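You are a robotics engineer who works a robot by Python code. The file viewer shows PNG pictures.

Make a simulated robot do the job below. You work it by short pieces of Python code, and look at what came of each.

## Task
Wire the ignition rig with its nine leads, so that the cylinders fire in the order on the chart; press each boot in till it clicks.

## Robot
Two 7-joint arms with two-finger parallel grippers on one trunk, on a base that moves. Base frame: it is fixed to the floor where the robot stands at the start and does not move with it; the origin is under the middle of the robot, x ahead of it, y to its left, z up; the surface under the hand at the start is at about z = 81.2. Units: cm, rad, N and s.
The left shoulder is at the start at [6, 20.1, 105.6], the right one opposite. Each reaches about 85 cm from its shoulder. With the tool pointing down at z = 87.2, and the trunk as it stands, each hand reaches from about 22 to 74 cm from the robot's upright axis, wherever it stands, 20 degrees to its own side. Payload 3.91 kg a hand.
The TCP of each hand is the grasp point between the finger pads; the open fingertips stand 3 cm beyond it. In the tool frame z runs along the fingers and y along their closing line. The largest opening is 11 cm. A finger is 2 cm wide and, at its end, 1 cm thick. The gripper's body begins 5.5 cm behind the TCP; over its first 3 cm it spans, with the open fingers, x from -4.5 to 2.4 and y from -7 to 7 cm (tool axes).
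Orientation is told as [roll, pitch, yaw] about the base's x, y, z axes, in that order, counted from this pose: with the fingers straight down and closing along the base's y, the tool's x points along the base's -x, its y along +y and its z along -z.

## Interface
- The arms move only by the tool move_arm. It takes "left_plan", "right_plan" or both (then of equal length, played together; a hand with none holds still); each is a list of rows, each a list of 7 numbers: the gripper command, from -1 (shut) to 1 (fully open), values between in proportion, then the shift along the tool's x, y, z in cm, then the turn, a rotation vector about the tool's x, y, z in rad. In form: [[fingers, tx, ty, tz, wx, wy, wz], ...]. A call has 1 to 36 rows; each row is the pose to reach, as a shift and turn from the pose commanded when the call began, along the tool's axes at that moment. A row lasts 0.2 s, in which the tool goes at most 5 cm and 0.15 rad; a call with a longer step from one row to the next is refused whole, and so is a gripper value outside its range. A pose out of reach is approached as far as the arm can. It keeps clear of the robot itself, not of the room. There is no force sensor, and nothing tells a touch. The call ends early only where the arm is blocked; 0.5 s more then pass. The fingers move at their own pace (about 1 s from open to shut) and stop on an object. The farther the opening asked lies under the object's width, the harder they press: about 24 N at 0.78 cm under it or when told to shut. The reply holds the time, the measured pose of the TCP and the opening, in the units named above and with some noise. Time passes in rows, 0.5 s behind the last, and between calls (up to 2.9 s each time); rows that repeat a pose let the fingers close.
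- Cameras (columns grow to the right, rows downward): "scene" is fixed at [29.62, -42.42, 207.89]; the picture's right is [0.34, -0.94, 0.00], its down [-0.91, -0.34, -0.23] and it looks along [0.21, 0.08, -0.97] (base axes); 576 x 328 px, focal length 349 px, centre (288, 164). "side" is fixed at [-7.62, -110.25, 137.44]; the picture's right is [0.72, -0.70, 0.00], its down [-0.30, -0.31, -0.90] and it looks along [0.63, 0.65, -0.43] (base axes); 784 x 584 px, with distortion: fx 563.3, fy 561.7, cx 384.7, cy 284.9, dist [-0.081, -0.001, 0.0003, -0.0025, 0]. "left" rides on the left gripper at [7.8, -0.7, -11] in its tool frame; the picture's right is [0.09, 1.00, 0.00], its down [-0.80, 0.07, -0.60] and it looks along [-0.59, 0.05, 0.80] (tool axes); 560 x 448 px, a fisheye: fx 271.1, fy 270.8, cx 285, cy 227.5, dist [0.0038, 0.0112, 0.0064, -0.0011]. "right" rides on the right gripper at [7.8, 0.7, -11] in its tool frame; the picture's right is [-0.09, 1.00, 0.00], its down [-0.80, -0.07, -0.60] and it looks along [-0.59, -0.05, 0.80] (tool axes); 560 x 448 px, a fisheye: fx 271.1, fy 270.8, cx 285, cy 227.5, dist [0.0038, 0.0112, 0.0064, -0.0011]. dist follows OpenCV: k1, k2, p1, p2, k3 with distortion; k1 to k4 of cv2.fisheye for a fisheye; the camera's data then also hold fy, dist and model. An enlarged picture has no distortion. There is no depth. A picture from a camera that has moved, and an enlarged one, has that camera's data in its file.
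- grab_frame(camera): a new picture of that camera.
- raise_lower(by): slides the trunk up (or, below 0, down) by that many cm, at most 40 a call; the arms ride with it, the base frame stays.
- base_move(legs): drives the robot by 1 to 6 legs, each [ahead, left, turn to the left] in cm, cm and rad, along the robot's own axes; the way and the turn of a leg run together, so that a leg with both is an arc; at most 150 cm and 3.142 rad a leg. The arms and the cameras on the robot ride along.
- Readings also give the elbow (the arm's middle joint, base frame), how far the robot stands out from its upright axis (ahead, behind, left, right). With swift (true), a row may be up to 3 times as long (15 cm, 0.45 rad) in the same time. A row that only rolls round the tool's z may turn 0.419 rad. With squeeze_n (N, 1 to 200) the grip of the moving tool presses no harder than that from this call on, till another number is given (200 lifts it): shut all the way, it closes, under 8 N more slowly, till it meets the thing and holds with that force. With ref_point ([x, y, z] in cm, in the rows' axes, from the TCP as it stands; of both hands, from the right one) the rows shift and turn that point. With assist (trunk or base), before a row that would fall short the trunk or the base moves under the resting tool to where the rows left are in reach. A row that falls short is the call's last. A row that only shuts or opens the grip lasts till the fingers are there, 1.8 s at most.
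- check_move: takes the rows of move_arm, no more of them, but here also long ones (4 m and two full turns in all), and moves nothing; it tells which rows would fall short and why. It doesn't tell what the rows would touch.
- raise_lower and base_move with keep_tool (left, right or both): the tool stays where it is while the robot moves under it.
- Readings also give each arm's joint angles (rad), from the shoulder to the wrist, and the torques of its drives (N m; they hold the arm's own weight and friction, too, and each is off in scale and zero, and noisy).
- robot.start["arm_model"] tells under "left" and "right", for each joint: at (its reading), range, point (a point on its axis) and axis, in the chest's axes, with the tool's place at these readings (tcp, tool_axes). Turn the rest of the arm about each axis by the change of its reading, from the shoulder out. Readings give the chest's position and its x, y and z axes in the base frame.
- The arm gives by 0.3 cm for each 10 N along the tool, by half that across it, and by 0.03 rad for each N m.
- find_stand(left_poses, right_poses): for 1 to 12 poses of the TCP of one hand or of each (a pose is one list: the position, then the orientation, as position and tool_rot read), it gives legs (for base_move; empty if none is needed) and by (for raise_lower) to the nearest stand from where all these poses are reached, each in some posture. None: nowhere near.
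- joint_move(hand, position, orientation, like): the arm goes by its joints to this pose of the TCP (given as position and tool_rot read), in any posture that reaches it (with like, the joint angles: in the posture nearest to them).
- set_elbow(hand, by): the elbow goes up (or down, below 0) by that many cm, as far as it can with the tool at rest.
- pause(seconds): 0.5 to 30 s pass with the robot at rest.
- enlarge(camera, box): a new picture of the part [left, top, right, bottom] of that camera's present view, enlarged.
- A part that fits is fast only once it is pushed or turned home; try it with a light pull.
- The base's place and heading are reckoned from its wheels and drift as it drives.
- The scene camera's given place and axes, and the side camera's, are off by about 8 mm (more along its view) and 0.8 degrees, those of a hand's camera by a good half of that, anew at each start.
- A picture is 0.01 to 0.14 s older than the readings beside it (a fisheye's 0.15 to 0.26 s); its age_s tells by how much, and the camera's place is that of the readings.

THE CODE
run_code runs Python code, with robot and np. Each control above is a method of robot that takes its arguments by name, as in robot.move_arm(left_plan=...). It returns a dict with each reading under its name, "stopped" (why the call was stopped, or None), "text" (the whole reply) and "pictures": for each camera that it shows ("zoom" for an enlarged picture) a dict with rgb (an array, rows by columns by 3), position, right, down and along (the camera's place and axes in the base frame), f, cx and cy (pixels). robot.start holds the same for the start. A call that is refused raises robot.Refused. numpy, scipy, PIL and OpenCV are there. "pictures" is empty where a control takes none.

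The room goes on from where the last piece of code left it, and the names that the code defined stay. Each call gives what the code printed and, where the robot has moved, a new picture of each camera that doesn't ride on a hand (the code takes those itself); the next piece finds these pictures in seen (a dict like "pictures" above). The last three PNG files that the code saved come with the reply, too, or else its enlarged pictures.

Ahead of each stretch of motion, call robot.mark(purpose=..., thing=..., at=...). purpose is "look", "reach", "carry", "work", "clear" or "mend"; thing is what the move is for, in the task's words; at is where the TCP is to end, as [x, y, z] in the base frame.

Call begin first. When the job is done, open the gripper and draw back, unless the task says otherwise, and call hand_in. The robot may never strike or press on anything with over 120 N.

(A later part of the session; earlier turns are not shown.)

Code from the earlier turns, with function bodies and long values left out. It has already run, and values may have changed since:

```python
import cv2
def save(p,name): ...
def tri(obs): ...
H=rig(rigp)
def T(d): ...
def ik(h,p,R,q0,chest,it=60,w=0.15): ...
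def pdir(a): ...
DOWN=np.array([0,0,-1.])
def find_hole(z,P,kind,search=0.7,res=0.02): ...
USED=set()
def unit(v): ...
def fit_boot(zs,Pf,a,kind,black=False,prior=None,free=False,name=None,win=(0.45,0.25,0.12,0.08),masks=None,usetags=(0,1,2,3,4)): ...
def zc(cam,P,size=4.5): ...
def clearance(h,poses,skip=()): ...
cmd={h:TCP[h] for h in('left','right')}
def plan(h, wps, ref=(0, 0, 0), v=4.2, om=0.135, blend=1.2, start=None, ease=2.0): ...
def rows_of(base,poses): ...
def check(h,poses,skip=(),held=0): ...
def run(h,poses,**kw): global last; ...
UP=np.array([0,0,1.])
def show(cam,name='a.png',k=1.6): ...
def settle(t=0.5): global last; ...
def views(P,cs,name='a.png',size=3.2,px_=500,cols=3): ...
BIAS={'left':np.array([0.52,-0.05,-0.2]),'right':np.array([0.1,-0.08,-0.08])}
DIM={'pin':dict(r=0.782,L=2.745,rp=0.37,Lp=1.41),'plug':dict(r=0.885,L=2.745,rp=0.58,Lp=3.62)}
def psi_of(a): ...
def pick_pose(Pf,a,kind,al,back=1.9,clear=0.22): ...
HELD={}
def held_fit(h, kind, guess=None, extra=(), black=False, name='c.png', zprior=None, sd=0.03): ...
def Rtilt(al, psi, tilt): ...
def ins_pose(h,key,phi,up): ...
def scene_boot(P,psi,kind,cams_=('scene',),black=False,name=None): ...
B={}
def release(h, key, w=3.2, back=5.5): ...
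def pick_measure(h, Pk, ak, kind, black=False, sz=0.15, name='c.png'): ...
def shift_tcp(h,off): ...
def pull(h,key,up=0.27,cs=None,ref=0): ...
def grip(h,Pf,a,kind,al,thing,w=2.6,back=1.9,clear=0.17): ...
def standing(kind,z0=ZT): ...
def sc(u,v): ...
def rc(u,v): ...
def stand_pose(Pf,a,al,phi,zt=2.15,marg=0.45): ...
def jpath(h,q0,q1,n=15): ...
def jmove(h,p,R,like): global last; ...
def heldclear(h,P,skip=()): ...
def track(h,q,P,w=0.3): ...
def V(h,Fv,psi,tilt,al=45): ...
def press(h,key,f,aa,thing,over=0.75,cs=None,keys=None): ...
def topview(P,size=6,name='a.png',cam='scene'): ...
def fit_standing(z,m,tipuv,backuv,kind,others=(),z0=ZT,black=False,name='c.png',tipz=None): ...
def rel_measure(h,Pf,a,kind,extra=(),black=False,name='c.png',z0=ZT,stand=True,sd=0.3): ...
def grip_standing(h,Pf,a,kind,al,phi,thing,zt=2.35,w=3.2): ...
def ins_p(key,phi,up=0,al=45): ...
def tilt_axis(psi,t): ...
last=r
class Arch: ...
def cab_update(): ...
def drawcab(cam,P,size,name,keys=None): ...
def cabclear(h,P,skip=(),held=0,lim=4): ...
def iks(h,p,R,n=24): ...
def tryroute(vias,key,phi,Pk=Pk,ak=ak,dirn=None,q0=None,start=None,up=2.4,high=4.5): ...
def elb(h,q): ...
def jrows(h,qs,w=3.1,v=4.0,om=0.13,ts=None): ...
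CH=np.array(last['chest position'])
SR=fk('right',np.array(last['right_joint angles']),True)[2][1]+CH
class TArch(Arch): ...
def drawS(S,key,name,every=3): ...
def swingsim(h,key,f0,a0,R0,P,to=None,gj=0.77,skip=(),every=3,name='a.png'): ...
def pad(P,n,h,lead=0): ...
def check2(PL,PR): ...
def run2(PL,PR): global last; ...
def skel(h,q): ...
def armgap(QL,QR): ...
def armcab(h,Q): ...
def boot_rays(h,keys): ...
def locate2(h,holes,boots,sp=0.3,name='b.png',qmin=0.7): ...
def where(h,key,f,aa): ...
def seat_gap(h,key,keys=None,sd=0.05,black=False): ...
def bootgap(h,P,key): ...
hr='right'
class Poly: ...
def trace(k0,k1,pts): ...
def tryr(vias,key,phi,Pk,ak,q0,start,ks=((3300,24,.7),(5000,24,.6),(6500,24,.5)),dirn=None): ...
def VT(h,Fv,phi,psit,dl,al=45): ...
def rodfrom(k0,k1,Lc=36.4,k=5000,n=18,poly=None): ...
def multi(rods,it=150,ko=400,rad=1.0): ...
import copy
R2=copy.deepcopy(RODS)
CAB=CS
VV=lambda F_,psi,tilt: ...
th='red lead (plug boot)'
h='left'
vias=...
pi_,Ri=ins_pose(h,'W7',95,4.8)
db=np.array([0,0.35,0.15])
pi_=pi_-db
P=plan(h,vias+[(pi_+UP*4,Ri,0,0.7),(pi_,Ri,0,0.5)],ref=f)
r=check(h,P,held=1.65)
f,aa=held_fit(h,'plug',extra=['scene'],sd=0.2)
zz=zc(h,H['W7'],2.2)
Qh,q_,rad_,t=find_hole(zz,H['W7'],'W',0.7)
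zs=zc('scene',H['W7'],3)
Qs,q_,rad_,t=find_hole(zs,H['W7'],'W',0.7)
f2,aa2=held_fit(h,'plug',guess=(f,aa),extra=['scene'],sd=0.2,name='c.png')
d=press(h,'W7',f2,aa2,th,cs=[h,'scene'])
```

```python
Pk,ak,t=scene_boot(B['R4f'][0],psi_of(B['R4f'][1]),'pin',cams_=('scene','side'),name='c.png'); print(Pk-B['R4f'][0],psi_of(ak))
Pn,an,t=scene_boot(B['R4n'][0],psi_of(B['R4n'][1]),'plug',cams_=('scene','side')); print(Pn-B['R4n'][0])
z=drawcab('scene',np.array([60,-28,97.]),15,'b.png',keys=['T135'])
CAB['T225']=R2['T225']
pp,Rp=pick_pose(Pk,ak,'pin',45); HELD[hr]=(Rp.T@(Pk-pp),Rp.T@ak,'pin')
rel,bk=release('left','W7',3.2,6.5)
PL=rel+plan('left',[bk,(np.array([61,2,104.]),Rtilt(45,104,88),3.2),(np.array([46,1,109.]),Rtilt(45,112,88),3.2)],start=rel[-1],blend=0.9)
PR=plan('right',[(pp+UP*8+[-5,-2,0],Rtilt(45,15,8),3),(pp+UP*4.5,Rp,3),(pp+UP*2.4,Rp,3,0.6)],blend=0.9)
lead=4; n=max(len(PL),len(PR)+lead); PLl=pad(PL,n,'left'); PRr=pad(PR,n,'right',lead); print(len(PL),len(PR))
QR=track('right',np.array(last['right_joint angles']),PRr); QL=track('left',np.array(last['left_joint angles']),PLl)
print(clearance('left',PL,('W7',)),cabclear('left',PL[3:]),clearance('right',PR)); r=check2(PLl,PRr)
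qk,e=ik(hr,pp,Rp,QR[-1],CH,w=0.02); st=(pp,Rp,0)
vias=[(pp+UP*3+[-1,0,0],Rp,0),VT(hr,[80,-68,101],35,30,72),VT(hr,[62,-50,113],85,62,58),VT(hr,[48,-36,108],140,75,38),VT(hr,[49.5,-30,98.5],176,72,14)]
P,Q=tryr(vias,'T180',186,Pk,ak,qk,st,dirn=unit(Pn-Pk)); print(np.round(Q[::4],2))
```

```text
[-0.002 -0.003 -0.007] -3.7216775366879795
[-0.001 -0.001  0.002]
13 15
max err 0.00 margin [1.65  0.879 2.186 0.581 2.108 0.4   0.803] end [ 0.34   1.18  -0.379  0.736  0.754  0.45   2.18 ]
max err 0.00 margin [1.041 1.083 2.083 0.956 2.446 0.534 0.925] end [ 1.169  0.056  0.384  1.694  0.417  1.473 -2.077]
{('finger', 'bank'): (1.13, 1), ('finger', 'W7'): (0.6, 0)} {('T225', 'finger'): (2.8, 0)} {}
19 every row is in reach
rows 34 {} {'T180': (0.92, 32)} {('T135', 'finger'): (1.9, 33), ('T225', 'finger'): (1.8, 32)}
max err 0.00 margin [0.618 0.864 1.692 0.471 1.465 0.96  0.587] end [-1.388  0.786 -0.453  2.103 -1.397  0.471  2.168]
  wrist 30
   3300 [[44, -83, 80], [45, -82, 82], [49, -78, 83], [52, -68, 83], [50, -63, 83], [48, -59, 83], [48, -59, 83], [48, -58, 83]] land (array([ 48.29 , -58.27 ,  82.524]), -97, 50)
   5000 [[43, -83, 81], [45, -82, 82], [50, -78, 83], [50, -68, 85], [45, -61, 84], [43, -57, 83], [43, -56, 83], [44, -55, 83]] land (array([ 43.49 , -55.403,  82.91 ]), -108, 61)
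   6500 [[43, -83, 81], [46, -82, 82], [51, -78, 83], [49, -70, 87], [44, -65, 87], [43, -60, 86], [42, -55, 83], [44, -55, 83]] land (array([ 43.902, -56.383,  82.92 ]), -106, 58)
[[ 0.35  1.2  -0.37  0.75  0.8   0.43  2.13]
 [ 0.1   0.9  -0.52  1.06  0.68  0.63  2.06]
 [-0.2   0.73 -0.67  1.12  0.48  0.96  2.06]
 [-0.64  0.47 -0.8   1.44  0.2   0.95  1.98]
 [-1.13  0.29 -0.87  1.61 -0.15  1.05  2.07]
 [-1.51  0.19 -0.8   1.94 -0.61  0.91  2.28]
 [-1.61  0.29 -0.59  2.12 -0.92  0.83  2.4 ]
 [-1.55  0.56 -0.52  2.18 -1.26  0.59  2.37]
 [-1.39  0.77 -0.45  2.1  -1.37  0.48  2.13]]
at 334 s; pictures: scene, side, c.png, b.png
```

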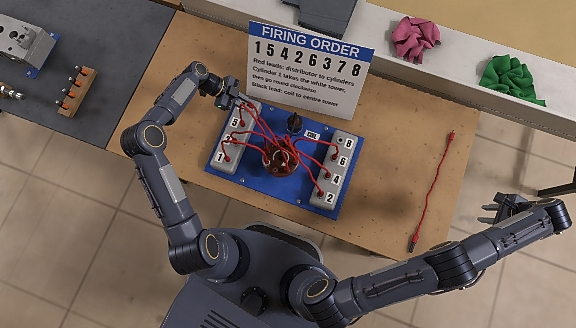

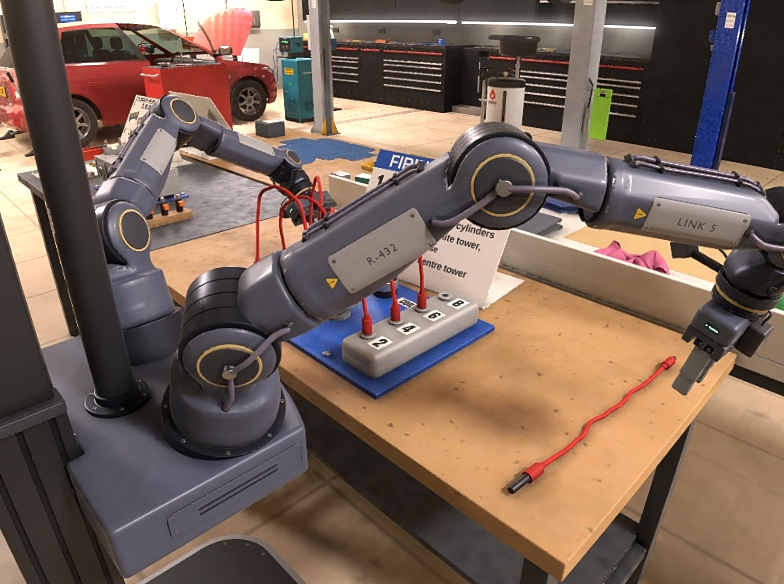

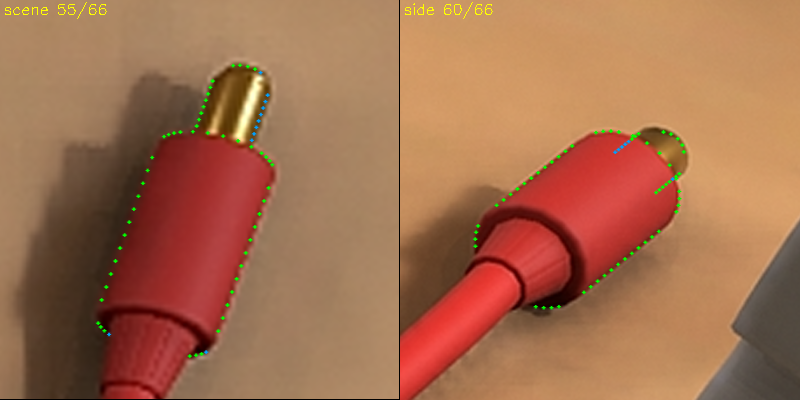

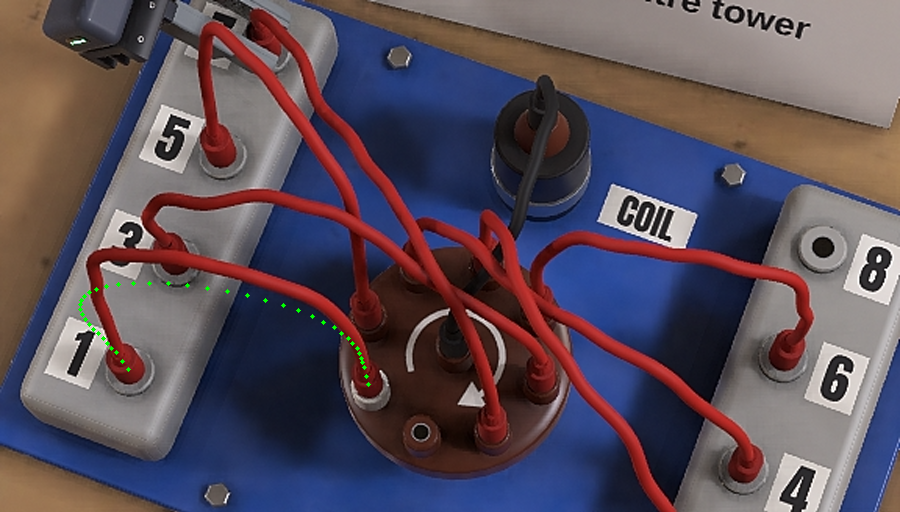

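```python
def lay(way,name,nst=10):
    R3=copy.deepcopy(R2); R3['T180']=Arch(H['T180'],DOWN,way[0][0],unit(np.array(way[0][1],float)),k=5000)
    for (f0,a0),(f1,a1) in zip(way,way[1:]):
        for t in np.arange(1,nst+1)/nst: R3['T180'].ends(H['T180'],DOWN,np.array(f0)*(1-t)+np.array(f1)*t,unit(np.array(a0)*(1-t)+np.array(a1)*t)); multi(R3,60)
        print(np.round(f1,1),np.round(R3['T180'].F/100,1))
    multi(R3,400); print('F N',{k:float(round(np.linalg.norm(v.F)/100,1)) for k,v in R3.items()})
    global CAB
    CS=CAB; CAB=R3; drawS([R3['T180'].X],'T180',name); CAB=CS; return R3
Ra=lay([([48,-52,108],[0,-.7,-.7]),([61,-48,113],[.35,-.6,-.7]),([70,-46,105],[.25,-.25,-.93]),(H['W8']+UP*9,DOWN),(H['W8']+UP*4.7,DOWN),(H['W8'],DOWN)],'a.png')
Rb=lay([([48,-52,108],[0,-.7,-.7]),([57,-53,100],[.3,-.6,-.7]),([66,-53,95],[.5,-.3,-.8]),(H['W8']+UP*6,DOWN),(H['W8']+UP*4.7,DOWN),(H['W8'],DOWN)],'b.png')
```

```text
[ 61 -48 113] [ 0.1 -0.1 -0.2]
[ 70 -46 105] [-0.1  0.1 -0.3]
[ 70.9 -46.9  95.7] [-0.8  0.8  0.1]
[ 70.9 -46.9  91.4] [-1.1  1.4  0.7]
[ 70.9 -46.9  86.7] [-1.6  2.4  1.6]
F N {'T90': 0.6, 'T135': 0.6, 'T315': 0.7, 'T270': 0.7, 'T45': 1.0, 'T0': 0.3, 'TC': 1.0, 'T225': 1.7, 'T180': 3.3}
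[ 57 -53 100] [ 0.1 -0.5  0.2]
[ 66 -53  95] [ 0.1 -0.1  0.1]
[ 70.9 -46.9  92.7] [-1.4  0.5  0.7]
[ 70.9 -46.9  91.4] [-1.6  0.5  1. ]
[ 70.9 -46.9  86.7] [-2.5  0.1  1.9]
F N {'T90': 0.6, 'T135': 0.6, 'T315': 0.8, 'T270': 0.7, 'T45': 1.6, 'T0': 1.1, 'TC': 0.9, 'T225': 1.8, 'T180': 3.2}
at 334 s; pictures: a.png, b.png
```

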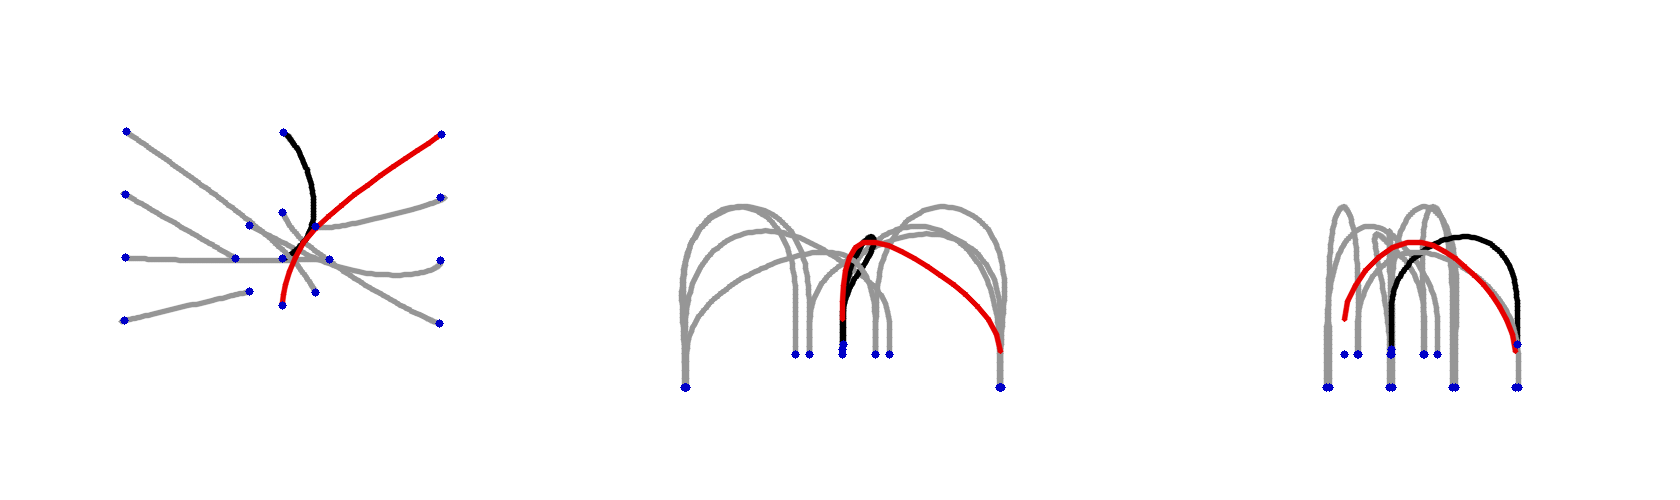

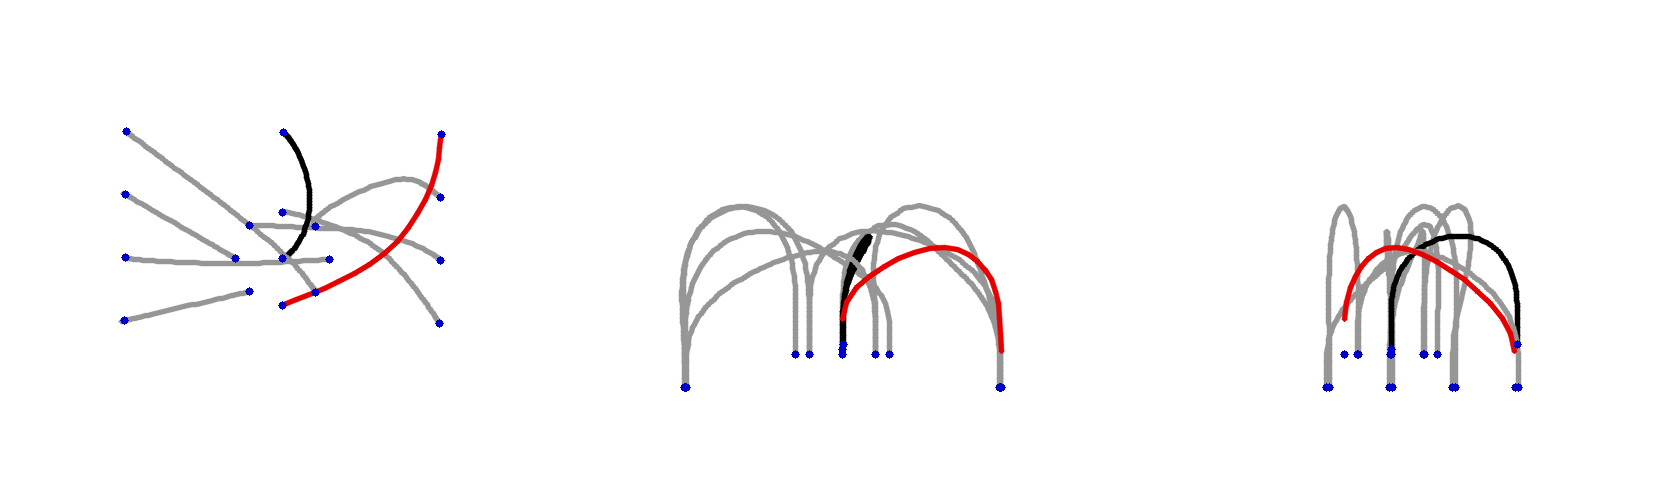

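```python
robot.mark(purpose='clear',thing=th,at=list(map(float,PL[-1][0]))); run('left',PLl[:4]); USED.add('W7'); LM=None
th='red lead (distributor boot)'; h='right'
robot.mark(purpose='reach',thing=th,at=list(map(float,pp))); run2(PLl[4:],PRr[4:]); settle()
P1,a1,P2=pick_measure(h,Pk,ak,'pin'); show('left','a.png',1.6)
```

```text
t 336.3 stopped None pos [70.16 -6.69 93.94] err [-0.429 -0.063  0.196] [-0.003  0.004 -0.003] w 3.17 q [0.614, 0.913, 0.375, 1.011, 0.169, 1.361, -1.909]
t 339.7 left None pos [ 45.42   1.11 109.17] err [-0.58  0.11  0.17] [-0.006  0.002  0.003] w 3.17 q [1.11, 0.044, 0.291, 1.696, 0.428, 1.496, -2.103]
t 339.7 right None pos [ 86.61 -85.53  85.26] err [-0.129  0.358  0.114] [ 0.005 -0.002 -0.002] w 3.07 q [0.335, 1.157, -0.354, 0.777, 0.74, 0.424, 2.176]
right holes  | rms 0.0 corr [ 0.184 -0.249 -0.172  0.     0.     0.   ] vs cmd [0.044 0.223 0.061] [ 0.004 -0.002 -0.   ]
on table [ 90.051 -85.986  80.669] -3.7 by size [ 90.047 -85.986  80.682] known [ 90.046 -86.103  80.493]
at 340 s; pictures: scene, side, c.png, a.png
```

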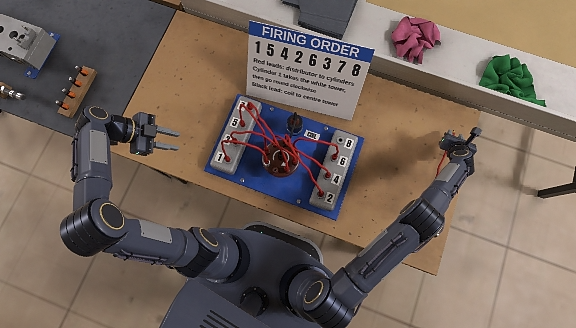

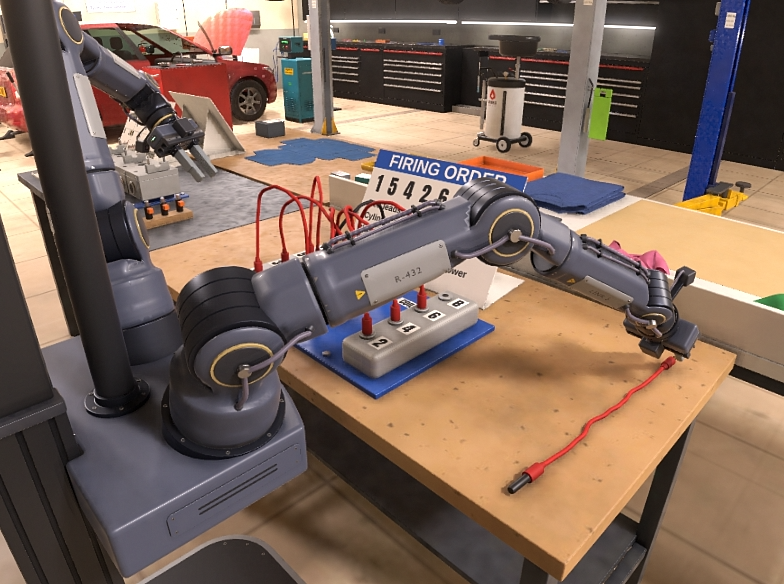

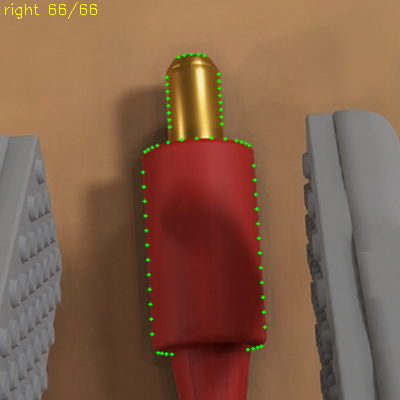

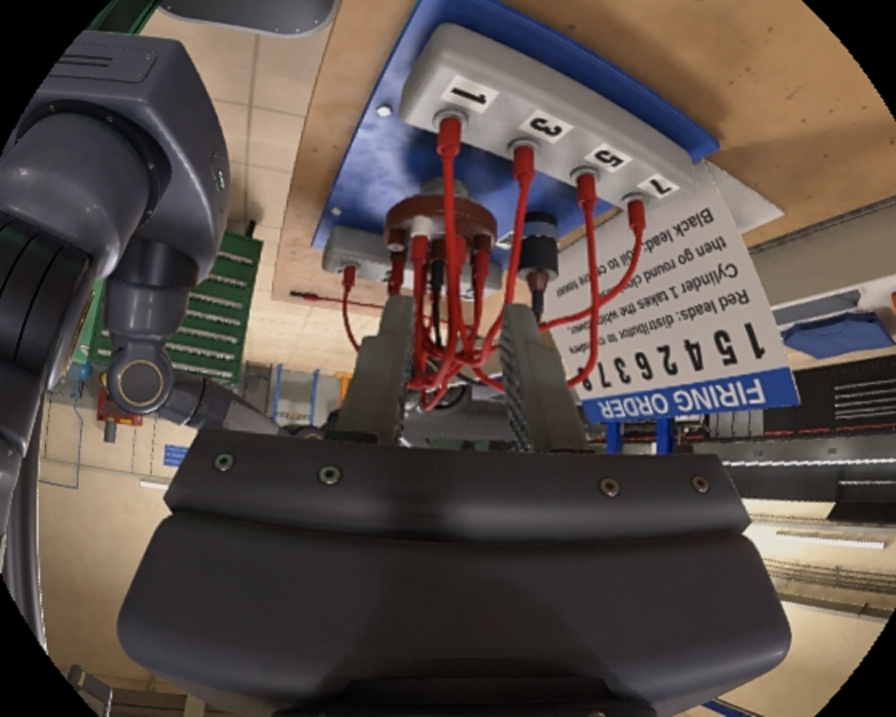

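```python
shift_tcp(h,Pk-(0.3*P1+0.7*P2)); grip(h,Pk,a1,'pin',45,th,w=2.6,clear=0.12)
w=last[h+'_width']; print(w,HELD[h]); assert 1.3<w<1.6; pp,Rp=cmd[h]
vias=[(pp+UP*3,Rp,0),VT(hr,[84,-70,100],28,24,76),VT(hr,[66,-52,113],78,56,60),VT(hr,[49.5,-36,108],138,80,38),VT(hr,[49.3,-30,98.5],174,76,14)]
P,Q=tryr(vias,'T180',183,Pk,ak,np.array(last['right_joint angles']),None,dirn=unit(Pn-Pk)); r=check(h,P,held=1.45); print(armcab(h,Q))
```

```text
{('finger', 'table'): (0.12, 2)}
t 341.9 stopped None pos [ 86.68 -85.6   82.83] err [-0.059  0.287  0.194] [ 0.001  0.001 -0.   ] w 1.45 q [0.358, 1.208, -0.337, 0.742, 0.747, 0.407, 2.155]
1.45 (array([0.828, 0.   , 3.859]), array([ 0.709, -0.   ,  0.705]), 'pin')
rows 33 {} {'T180': (0.92, 31)} {('T135', 'finger'): (1.8, 32), ('T225', 'finger'): (1.8, 32)}
max err 0.00 margin [0.616 0.853 1.66  0.499 1.608 0.965 0.743] end [-1.473  0.835 -0.545  2.079 -1.255  0.442  2.111]
  wrist 31
   3300 [[46, -83, 81], [47, -82, 82], [52, -76, 83], [54, -69, 83], [51, -62, 83], [50, -59, 83], [50, -59, 83], [50, -58, 83]] land (array([ 50.326, -58.428,  82.527]), -93, 50)
   5000 [[46, -83, 81], [48, -82, 82], [53, -76, 83], [51, -67, 84], [47, -61, 84], [46, -57, 83], [46, -56, 83], [46, -56, 83]] land (array([ 46.441, -56.14 ,  82.912]), -101, 61)
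   6500 [[45, -83, 81], [48, -82, 82], [53, -75, 83], [50, -70, 86], [46, -64, 86], [46, -59, 85], [45, -55, 83], [45, -57, 83]] land (array([ 45.305, -56.753,  82.92 ]), -103, 58)
rows 33 clear {('finger', 'table'): (1.16, 0)}
every row is in reach
{'T90': 24.9, 'T135': 19.8, 'TC': 25.2, 'T315': 27.2, 'T45': 23.3, 'T0': 21.4, 'T270': 22.3, 'T225': 22.9}
at 342 s; pictures: scene, side
```

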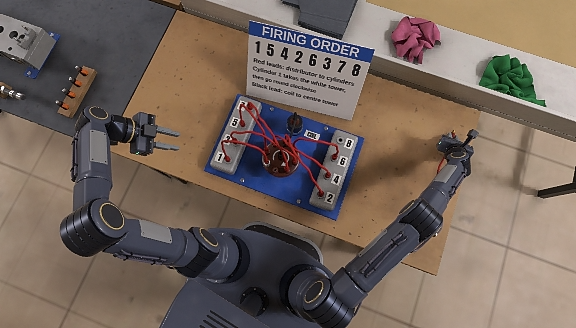

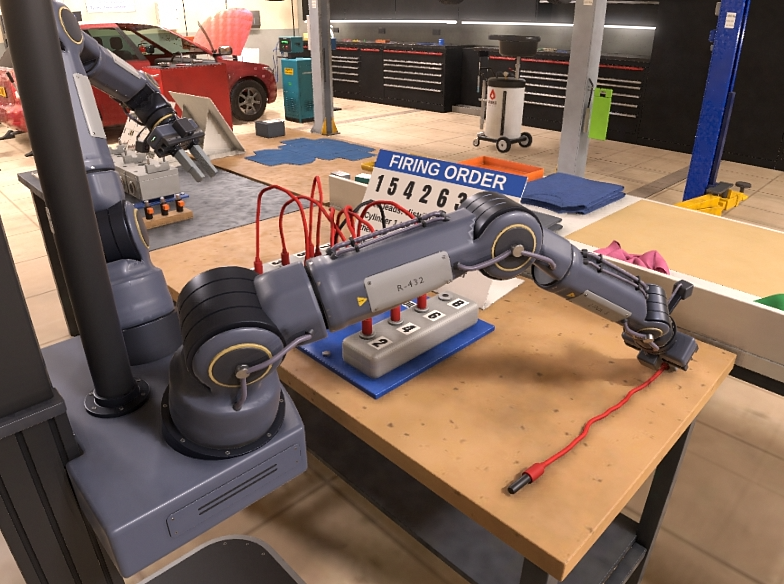

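```python
assert 'every row' in r['text']
robot.mark(purpose='carry',thing=th,at=list(map(float,P[-1][0]))); run(h,P); settle(); HOV=last
locate2('left',['T180'],['W1','W3','W5','W7'],name=None)
v=locate2(h,['T180','W8'],['T135','T225'],name='b.png'); f,aa=held_fit(h,'pin',extra=['left'],sd=0.25); where(h,'T180',f,aa)
views(H['T180']+UP*2,[h,'left','side','scene'],size=4.5,name='a.png',cols=4,px_=420)
```

```text
t 349.6 stopped None pos [ 49.43 -29.17  96.23] err [-0.225  0.188  0.176] [-0.003  0.001  0.003] w 1.45 q [-1.365, 0.789, -0.396, 2.079, -1.347, 0.55, 2.162]
left T180 W1 W3 W5 W7 | rms 0.8 corr [ 0.368  0.06  -0.166 -0.001 -0.    -0.001] vs cmd [-0.086  0.463 -0.11 ]
right T180 W8 T135 T225 | rms 0.8 corr [ 0.312 -0.063 -0.29  -0.001 -0.    -0.002] vs cmd [-0.056  0.027 -0.085]
held face [ 0.665 -0.006  3.998] axis [0.73  0.016 0.683] alpha 46.9 d [-0.163 -0.006  0.138]
face [0.148 0.017 2.326] [-0.034  0.009 -0.999] tip [0.1   0.03  0.917]
at 350 s; pictures: scene, side, b.png, c.png, a.png
```

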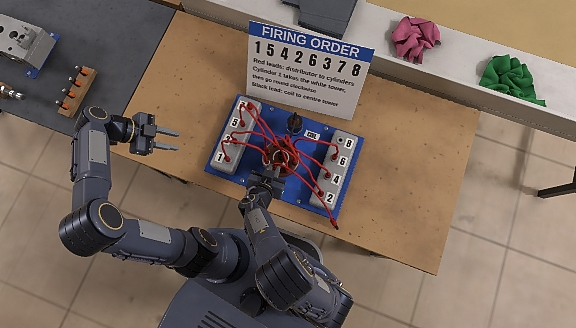

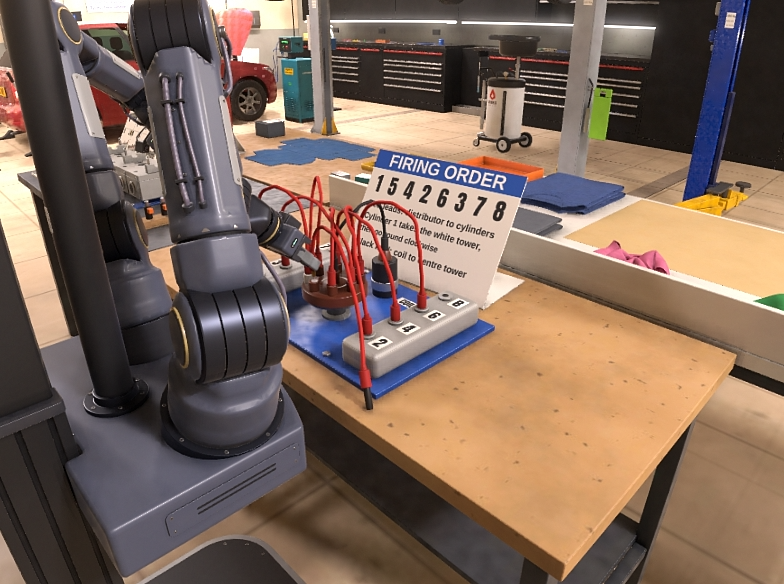

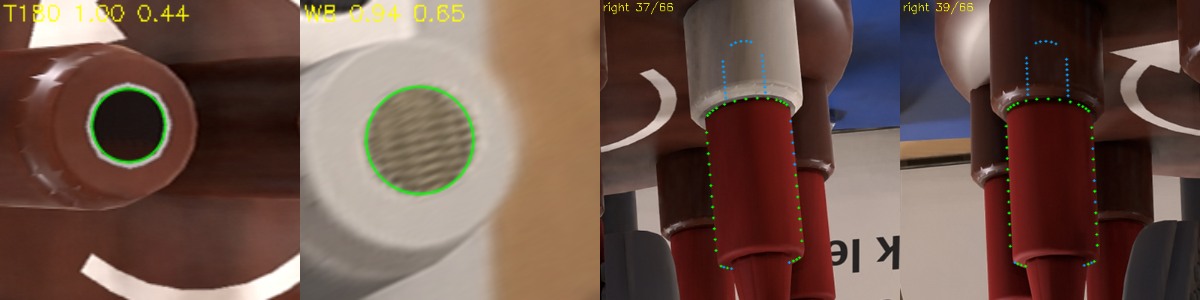

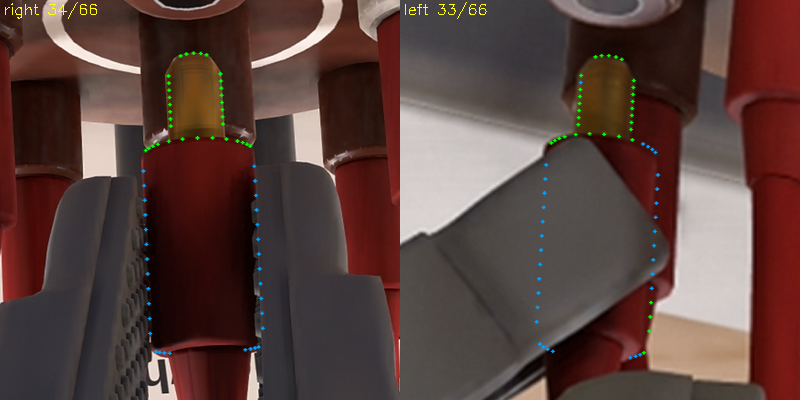

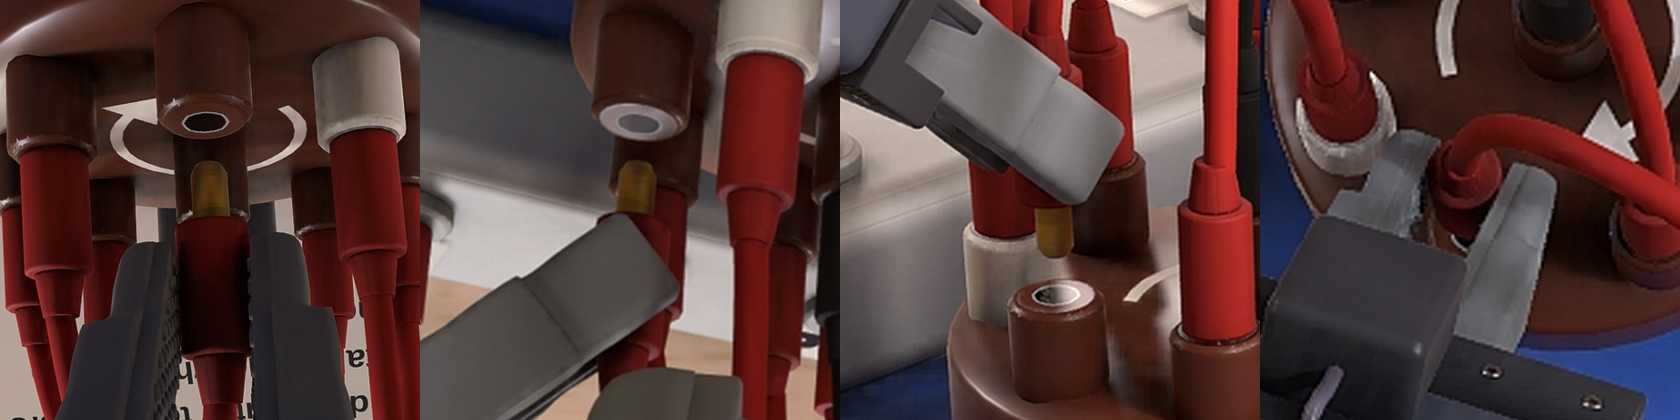

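```python
f,aa=held_fit(h,'pin',guess=(f,aa),extra=['left','side'],sd=0.25,name='x.png'); where(h,'T180',f,aa)
LM=(['W8'],['T135','T225'])
d=press(h,'T180',f,aa,th,cs=[h,'left','side'])
if d[2]<0.15: pull(h,'T180',cs=[h,'left','side'])
```

```text
held face [ 0.67  -0.001  3.989] axis [0.728 0.012 0.686] alpha 46.7 d [ 0.005  0.005 -0.009]
face [0.138 0.022 2.329] [-0.03   0.006 -1.   ] tip [0.096 0.03  0.92 ]
t 352.1 stopped None pos [ 49.05 -29.15  93.67] err [-0.312  0.185  0.852] [ 0.004 -0.017 -0.003] w 1.45 q [-1.415, 0.897, -0.438, 2.101, -1.506, 0.524, 2.402]
right T135 T225 | rms 0.4 corr [ 0.284 -0.144 -0.338 -0.008  0.     0.001] vs cmd [-0.027  0.021  0.689]
  face rel. seat [ 0.028  0.009 -0.019] force [-2.675 -3.236 25.561]
t 352.9 stopped None pos [ 49.25 -29.12  93.77] err [-0.112  0.215 -0.068] [0.001 0.007 0.002] w 1.44 q [-1.396, 0.874, -0.428, 2.098, -1.464, 0.515, 2.337]
right W8 T135 T225 | rms 0.8 corr [ 0.035 -0.149 -0.074 -0.012  0.009  0.008] vs cmd [-0.171 -0.063 -0.094]
  face rel. seat [-0.243 -0.071  0.122] force [  1.637   4.312 -15.915]
at 353 s; pictures: scene, side, x.png, a.png, b.png
```

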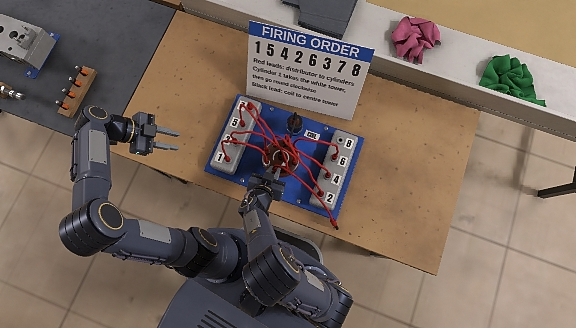

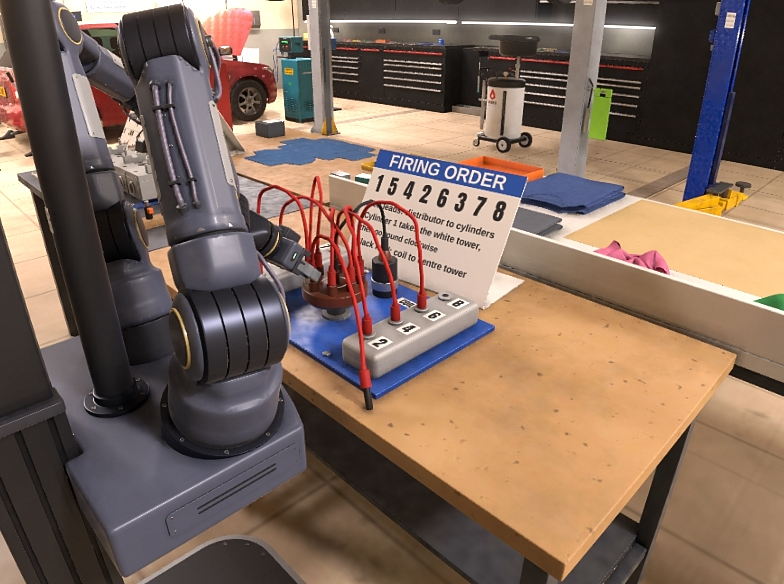

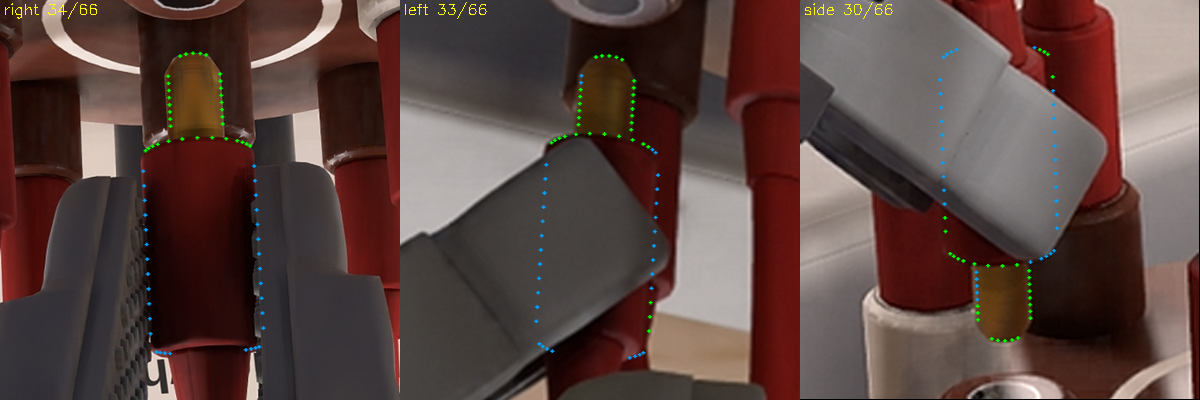

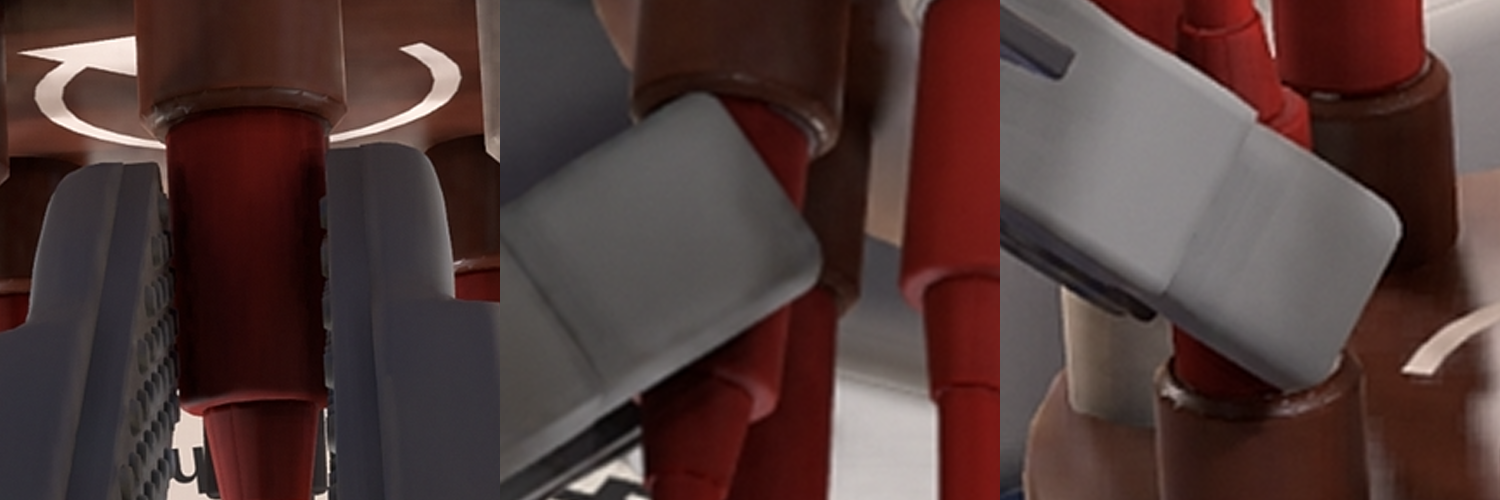

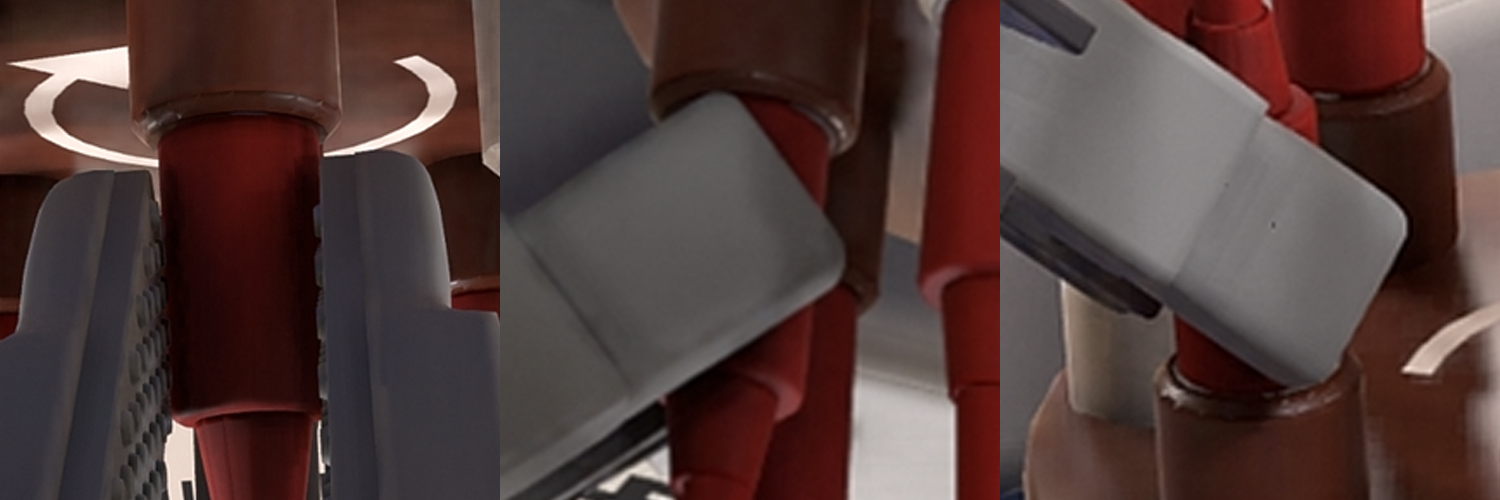

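```python
BIAS[h]=np.array([0.28,-0.14,-0.33]); LM=([],['T135','T225']); seat_gap(h,'T180')
Pq=np.array([42.5,-56,83.]); z,m=topview(Pq,6,'a.png','side'); z2,m2=topview(Pq,6,'b.png','scene')
```

```text
right T135 T225 | rms 0.2 corr [ 0.286 -0.084 -0.242 -0.003 -0.     0.001] vs cmd [ 0.079  0.003 -0.263]
  face rel. seat [ 0.038  0.006 -0.023] force [  1.637   4.312 -15.915]
at 353 s; pictures: a.png, b.png
```

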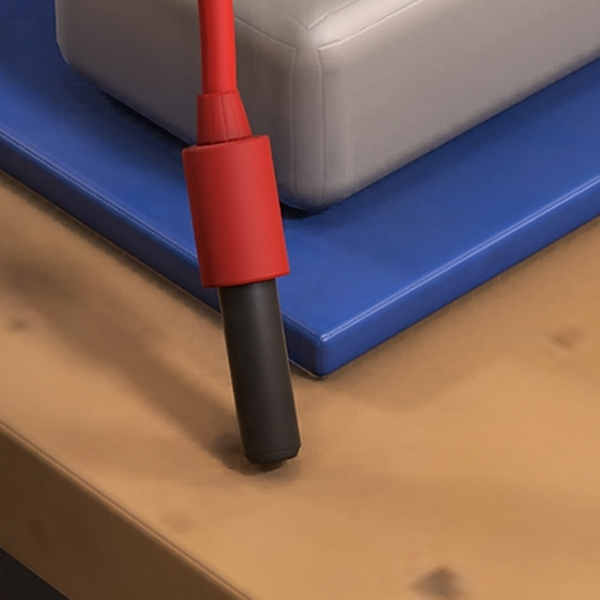

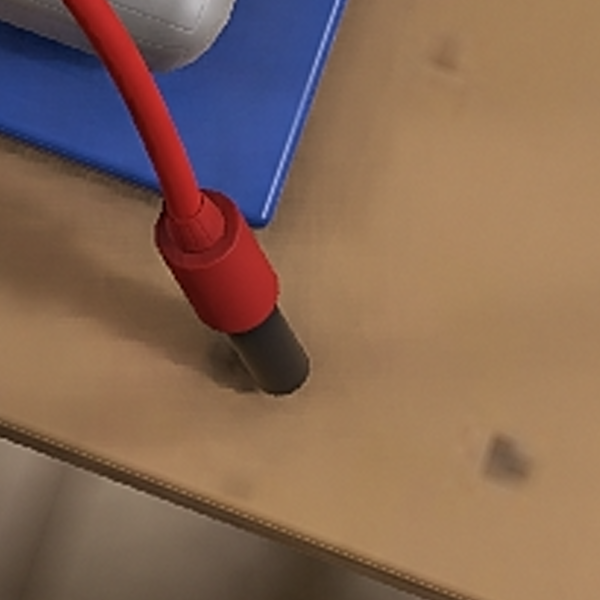

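```python
tip=tri([(z,m(272,450)),(z2,m2(283,368))])[0]; bk_=tri([(z,m(226,146)),(z2,m2(197,230))])[0]; a=unit(tip-bk_)
Pf,a,dm,t=fit_boot([z,z2],bk_+a*2.75,a,'plug',prior=standing('plug'),win=(0.3,0.2,0.1,0.08),name='c.png')
print(Pf,a,'psi %.0f tilt %.0f'%(psi_of(a),np.degrees(np.arcsin(-a[2]))),Pf+a*DIM['plug']['Lp']); B['T180']=(Pf,a,'plug'); CAB['T180']=Arch(H['T180'],DOWN,Pf,a,k=5000)
al=45; phi=-88; p,R,f=stand_pose(Pf,a,al,phi,zt=2.1); pa=p-R[:,2]*3; print(np.linalg.norm(p-R[:,2]*20.5-SR),clearance(h,[(p,R,2.9)]))
rel,bk=release(h,'T180',2.5,5.5)
PA=rel+plan(h,[bk,(np.array([40,-38,104.]),Rtilt(45,200,66),2.7),(np.array([40,-53,101.]),Rtilt(45,245,55),2.9),(pa-R[:,2]*3.5+[0,-0.5,0],R,2.9),(pa,R,2.9,0.6)],start=rel[-1],blend=0.9)
print(cabclear(h,PA[3:]),clearance(h,PA[:3],('T180',))); check(h,PA,skip=('T180',)); QA=track(h,np.array(last['right_joint angles']),PA); print(np.round(QA[::3],2)); print('wrist',min(np.linalg.norm(p_-R_[:,2]*20.5-SR) for p_,R_,w_ in PA))
HS=HELD[h]; HELD[h]=(f,pdir(al),'plug')
vias=[(p+[0,-0.5,5],R,0),VT(h,[45,-54,102],-85,-100,38),VT(h,[54,-47,115],-80,-80,50),VT(h,[66,-40,114],-72,-45,45),VT(h,[71,-43.5,103],-70,-45,18)]
pi_,Ri=ins_pose(h,'W8',-70,4.8); P=plan(h,vias+[(pi_+UP*3.5,Ri,0,0.7),(pi_,Ri,0,0.5)],ref=f,start=(p,R,0)); print(len(P),clearance(h,[(a_,b_,1.65) for a_,b_,_ in P]+[(pi_-UP*5,Ri,1.65)],('W8',)),heldclear(h,P),cabclear(h,P,skip=('T180',),held=1.65))
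Q2=track(h,QA[-1],[(p,R,0)]+P); print(np.round(Q2[::4],2))
sq=PA[3::2]+[(p,R,3)]+P[1::2]+[P[-1],(pi_-UP*5.5,Ri,0)]; print(len(sq),robot.check_move(right_plan=rows_of(cmd[h],sq))['text']); HELD[h]=HS
```

```text
[ 42.169 -54.774  83.04 ] [-0.244 -0.465 -0.851] psi -118 tilt 58 [ 41.285 -56.456  79.959]
29.90263032108787 {('finger', 'bank'): (0.58, 0)}
{('T180', 'finger'): (1.3, 16)} {('finger', 'T180'): (0.48, 0), ('finger', 'bootT135'): (0.95, 1), ('finger', 'bootT225'): (0.87, 1)}
rows 20 clear {('finger', 'T180'): (0.48, 0), ('finger', 'bootT135'): (0.95, 1), ('finger', 'bootT225'): (0.87, 1), ('finger', 'bank'): (0.89, 19)}
every row is in reach
max err 0.00 margin [0.816 1.175 2.065 0.314 1.375 1.108 0.644] end [-0.283  0.479 -0.429  2.156  0.177  0.793 -1.723]
[[-1.39  0.88 -0.43  2.1  -1.48  0.52  2.36]
 [-1.44  0.72 -0.35  2.15 -1.3   0.64  2.17]
 [-1.15  0.28 -0.11  2.23 -0.78  0.72  1.3 ]
 [-0.89  0.05 -0.08  2.3  -0.44  0.8   0.48]
 [-0.72 -0.07 -0.24  2.34 -0.31  0.87 -0.32]
 [-0.53  0.13 -0.49  2.25 -0.05  0.85 -1.22]
 [-0.29  0.46 -0.45  2.14  0.17  0.83 -1.72]]
wrist 25.501180611596453
24 {('finger', 'bank'): (0.79, 24), ('finger', 'W8'): (0.25, 24)} {'W8': (0.9, 23)} {('T315', 'finger'): (3.8, 15)}
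max err 0.00 margin [1.431 1.009 2.115 0.464 2.52  0.425 1.025] end [ 0.078  1.051  0.087  0.914  0.313  1.456 -1.976]
[[-0.24  0.56 -0.39  2.19  0.22  0.68 -1.76]
 [-0.53  0.24 -0.45  2.08 -0.01  1.06 -1.43]
 [-0.76  0.24 -0.34  1.69 -0.18  1.44 -1.2 ]
 [-0.78  0.45 -0.29  1.3  -0.22  1.46 -1.34]
 [-0.45  0.63 -0.17  1.15  0.07  1.27 -1.71]
 [-0.06  0.91 -0.01  0.95  0.32  1.45 -1.92]
 [ 0.08  1.05  0.09  0.91  0.31  1.46 -1.98]]
24 every row is in reach
at 353 s; pictures: scene, side, c.png
```

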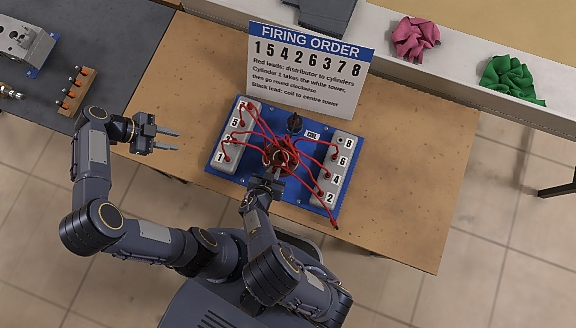

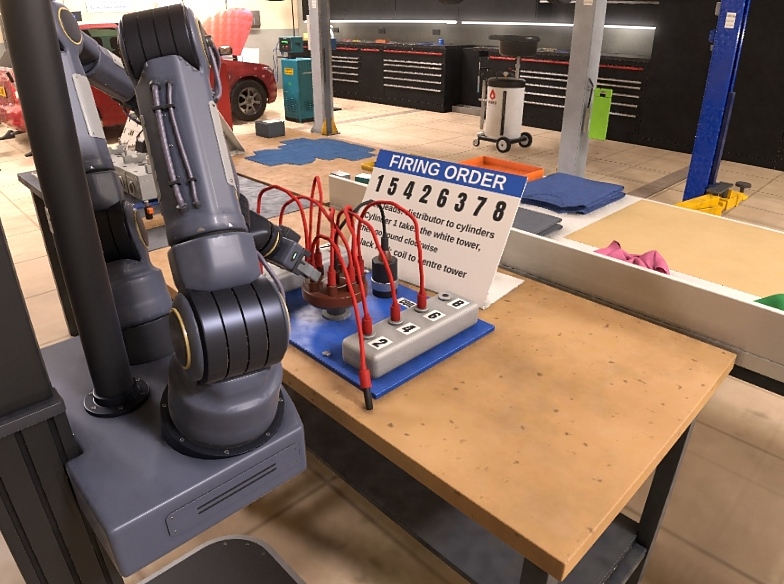

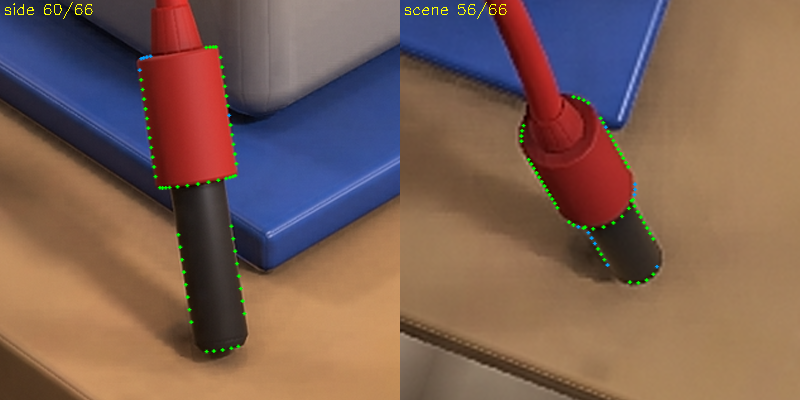

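```python
phi=-102; p,R,f=stand_pose(Pf,a,al,phi,zt=2.1); pa=p-R[:,2]*3; print(clearance(h,[(p,R,2.9)]))
PA=rel+plan(h,[bk,(np.array([40,-38,104.]),Rtilt(45,200,66),2.7),(np.array([40,-52,100.]),Rtilt(45,240,56),2.9),(pa-R[:,2]*3.5+[0,-0.5,0],R,2.9),(pa,R,2.9,0.6)],start=rel[-1],blend=0.9)
print(cabclear(h,PA[3:])); r=check(h,PA,skip=('T180',)); assert 'every row' in r['text']
robot.mark(purpose='clear',thing=th,at=list(map(float,bk[0]))); run(h,PA[:4]); USED.add('T180'); LM=None
th='red lead (plug boot)'; robot.mark(purpose='reach',thing=th,at=list(map(float,pa))); run(h,PA[4:]); settle()
P1,a1=rel_measure(h,Pf,a,'plug'); show('right','a.png',1.5)
```

```text
{('finger', 'bank'): (0.72, 0)}
{('T180', 'finger'): (1.3, 14)}
rows 18 clear {('finger', 'T180'): (0.48, 0), ('finger', 'bootT135'): (0.95, 1), ('finger', 'bootT225'): (0.87, 1), ('finger', 'bank'): (1.43, 17)}
every row is in reach
t 355.1 stopped None pos [ 45.48 -29.71  98.01] err [-0.183  0.051  0.47 ] [ 0.003 -0.004  0.004] w 2.48 q [-1.459, 0.703, -0.361, 2.154, -1.283, 0.637, 2.157]
t 358.6 stopped None pos [ 42.97 -55.2   89.73] err [-0.007  0.136  0.271] [0.006 0.002 0.   ] w 2.89 q [-0.38, 0.37, -0.492, 2.302, 0.178, 0.585, -1.532]
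right holes W8 | rms 0.0 corr [ 0.365 -0.138 -0.122  0.    -0.001 -0.   ] vs cmd [ 0.278 -0.134  0.143] [ 0.001  0.    -0.001]
seen [ 42.211 -54.709  83.02 ] [-0.237 -0.47  -0.85 ] d [ 0.042  0.065 -0.021] [ 0.007 -0.005  0.001] in tool [1.194 0.248 6.595] [ 0.711 -0.008  0.704] tip [ 41.351 -56.409  79.941]
at 359 s; pictures: scene, side, c.png, a.png
```

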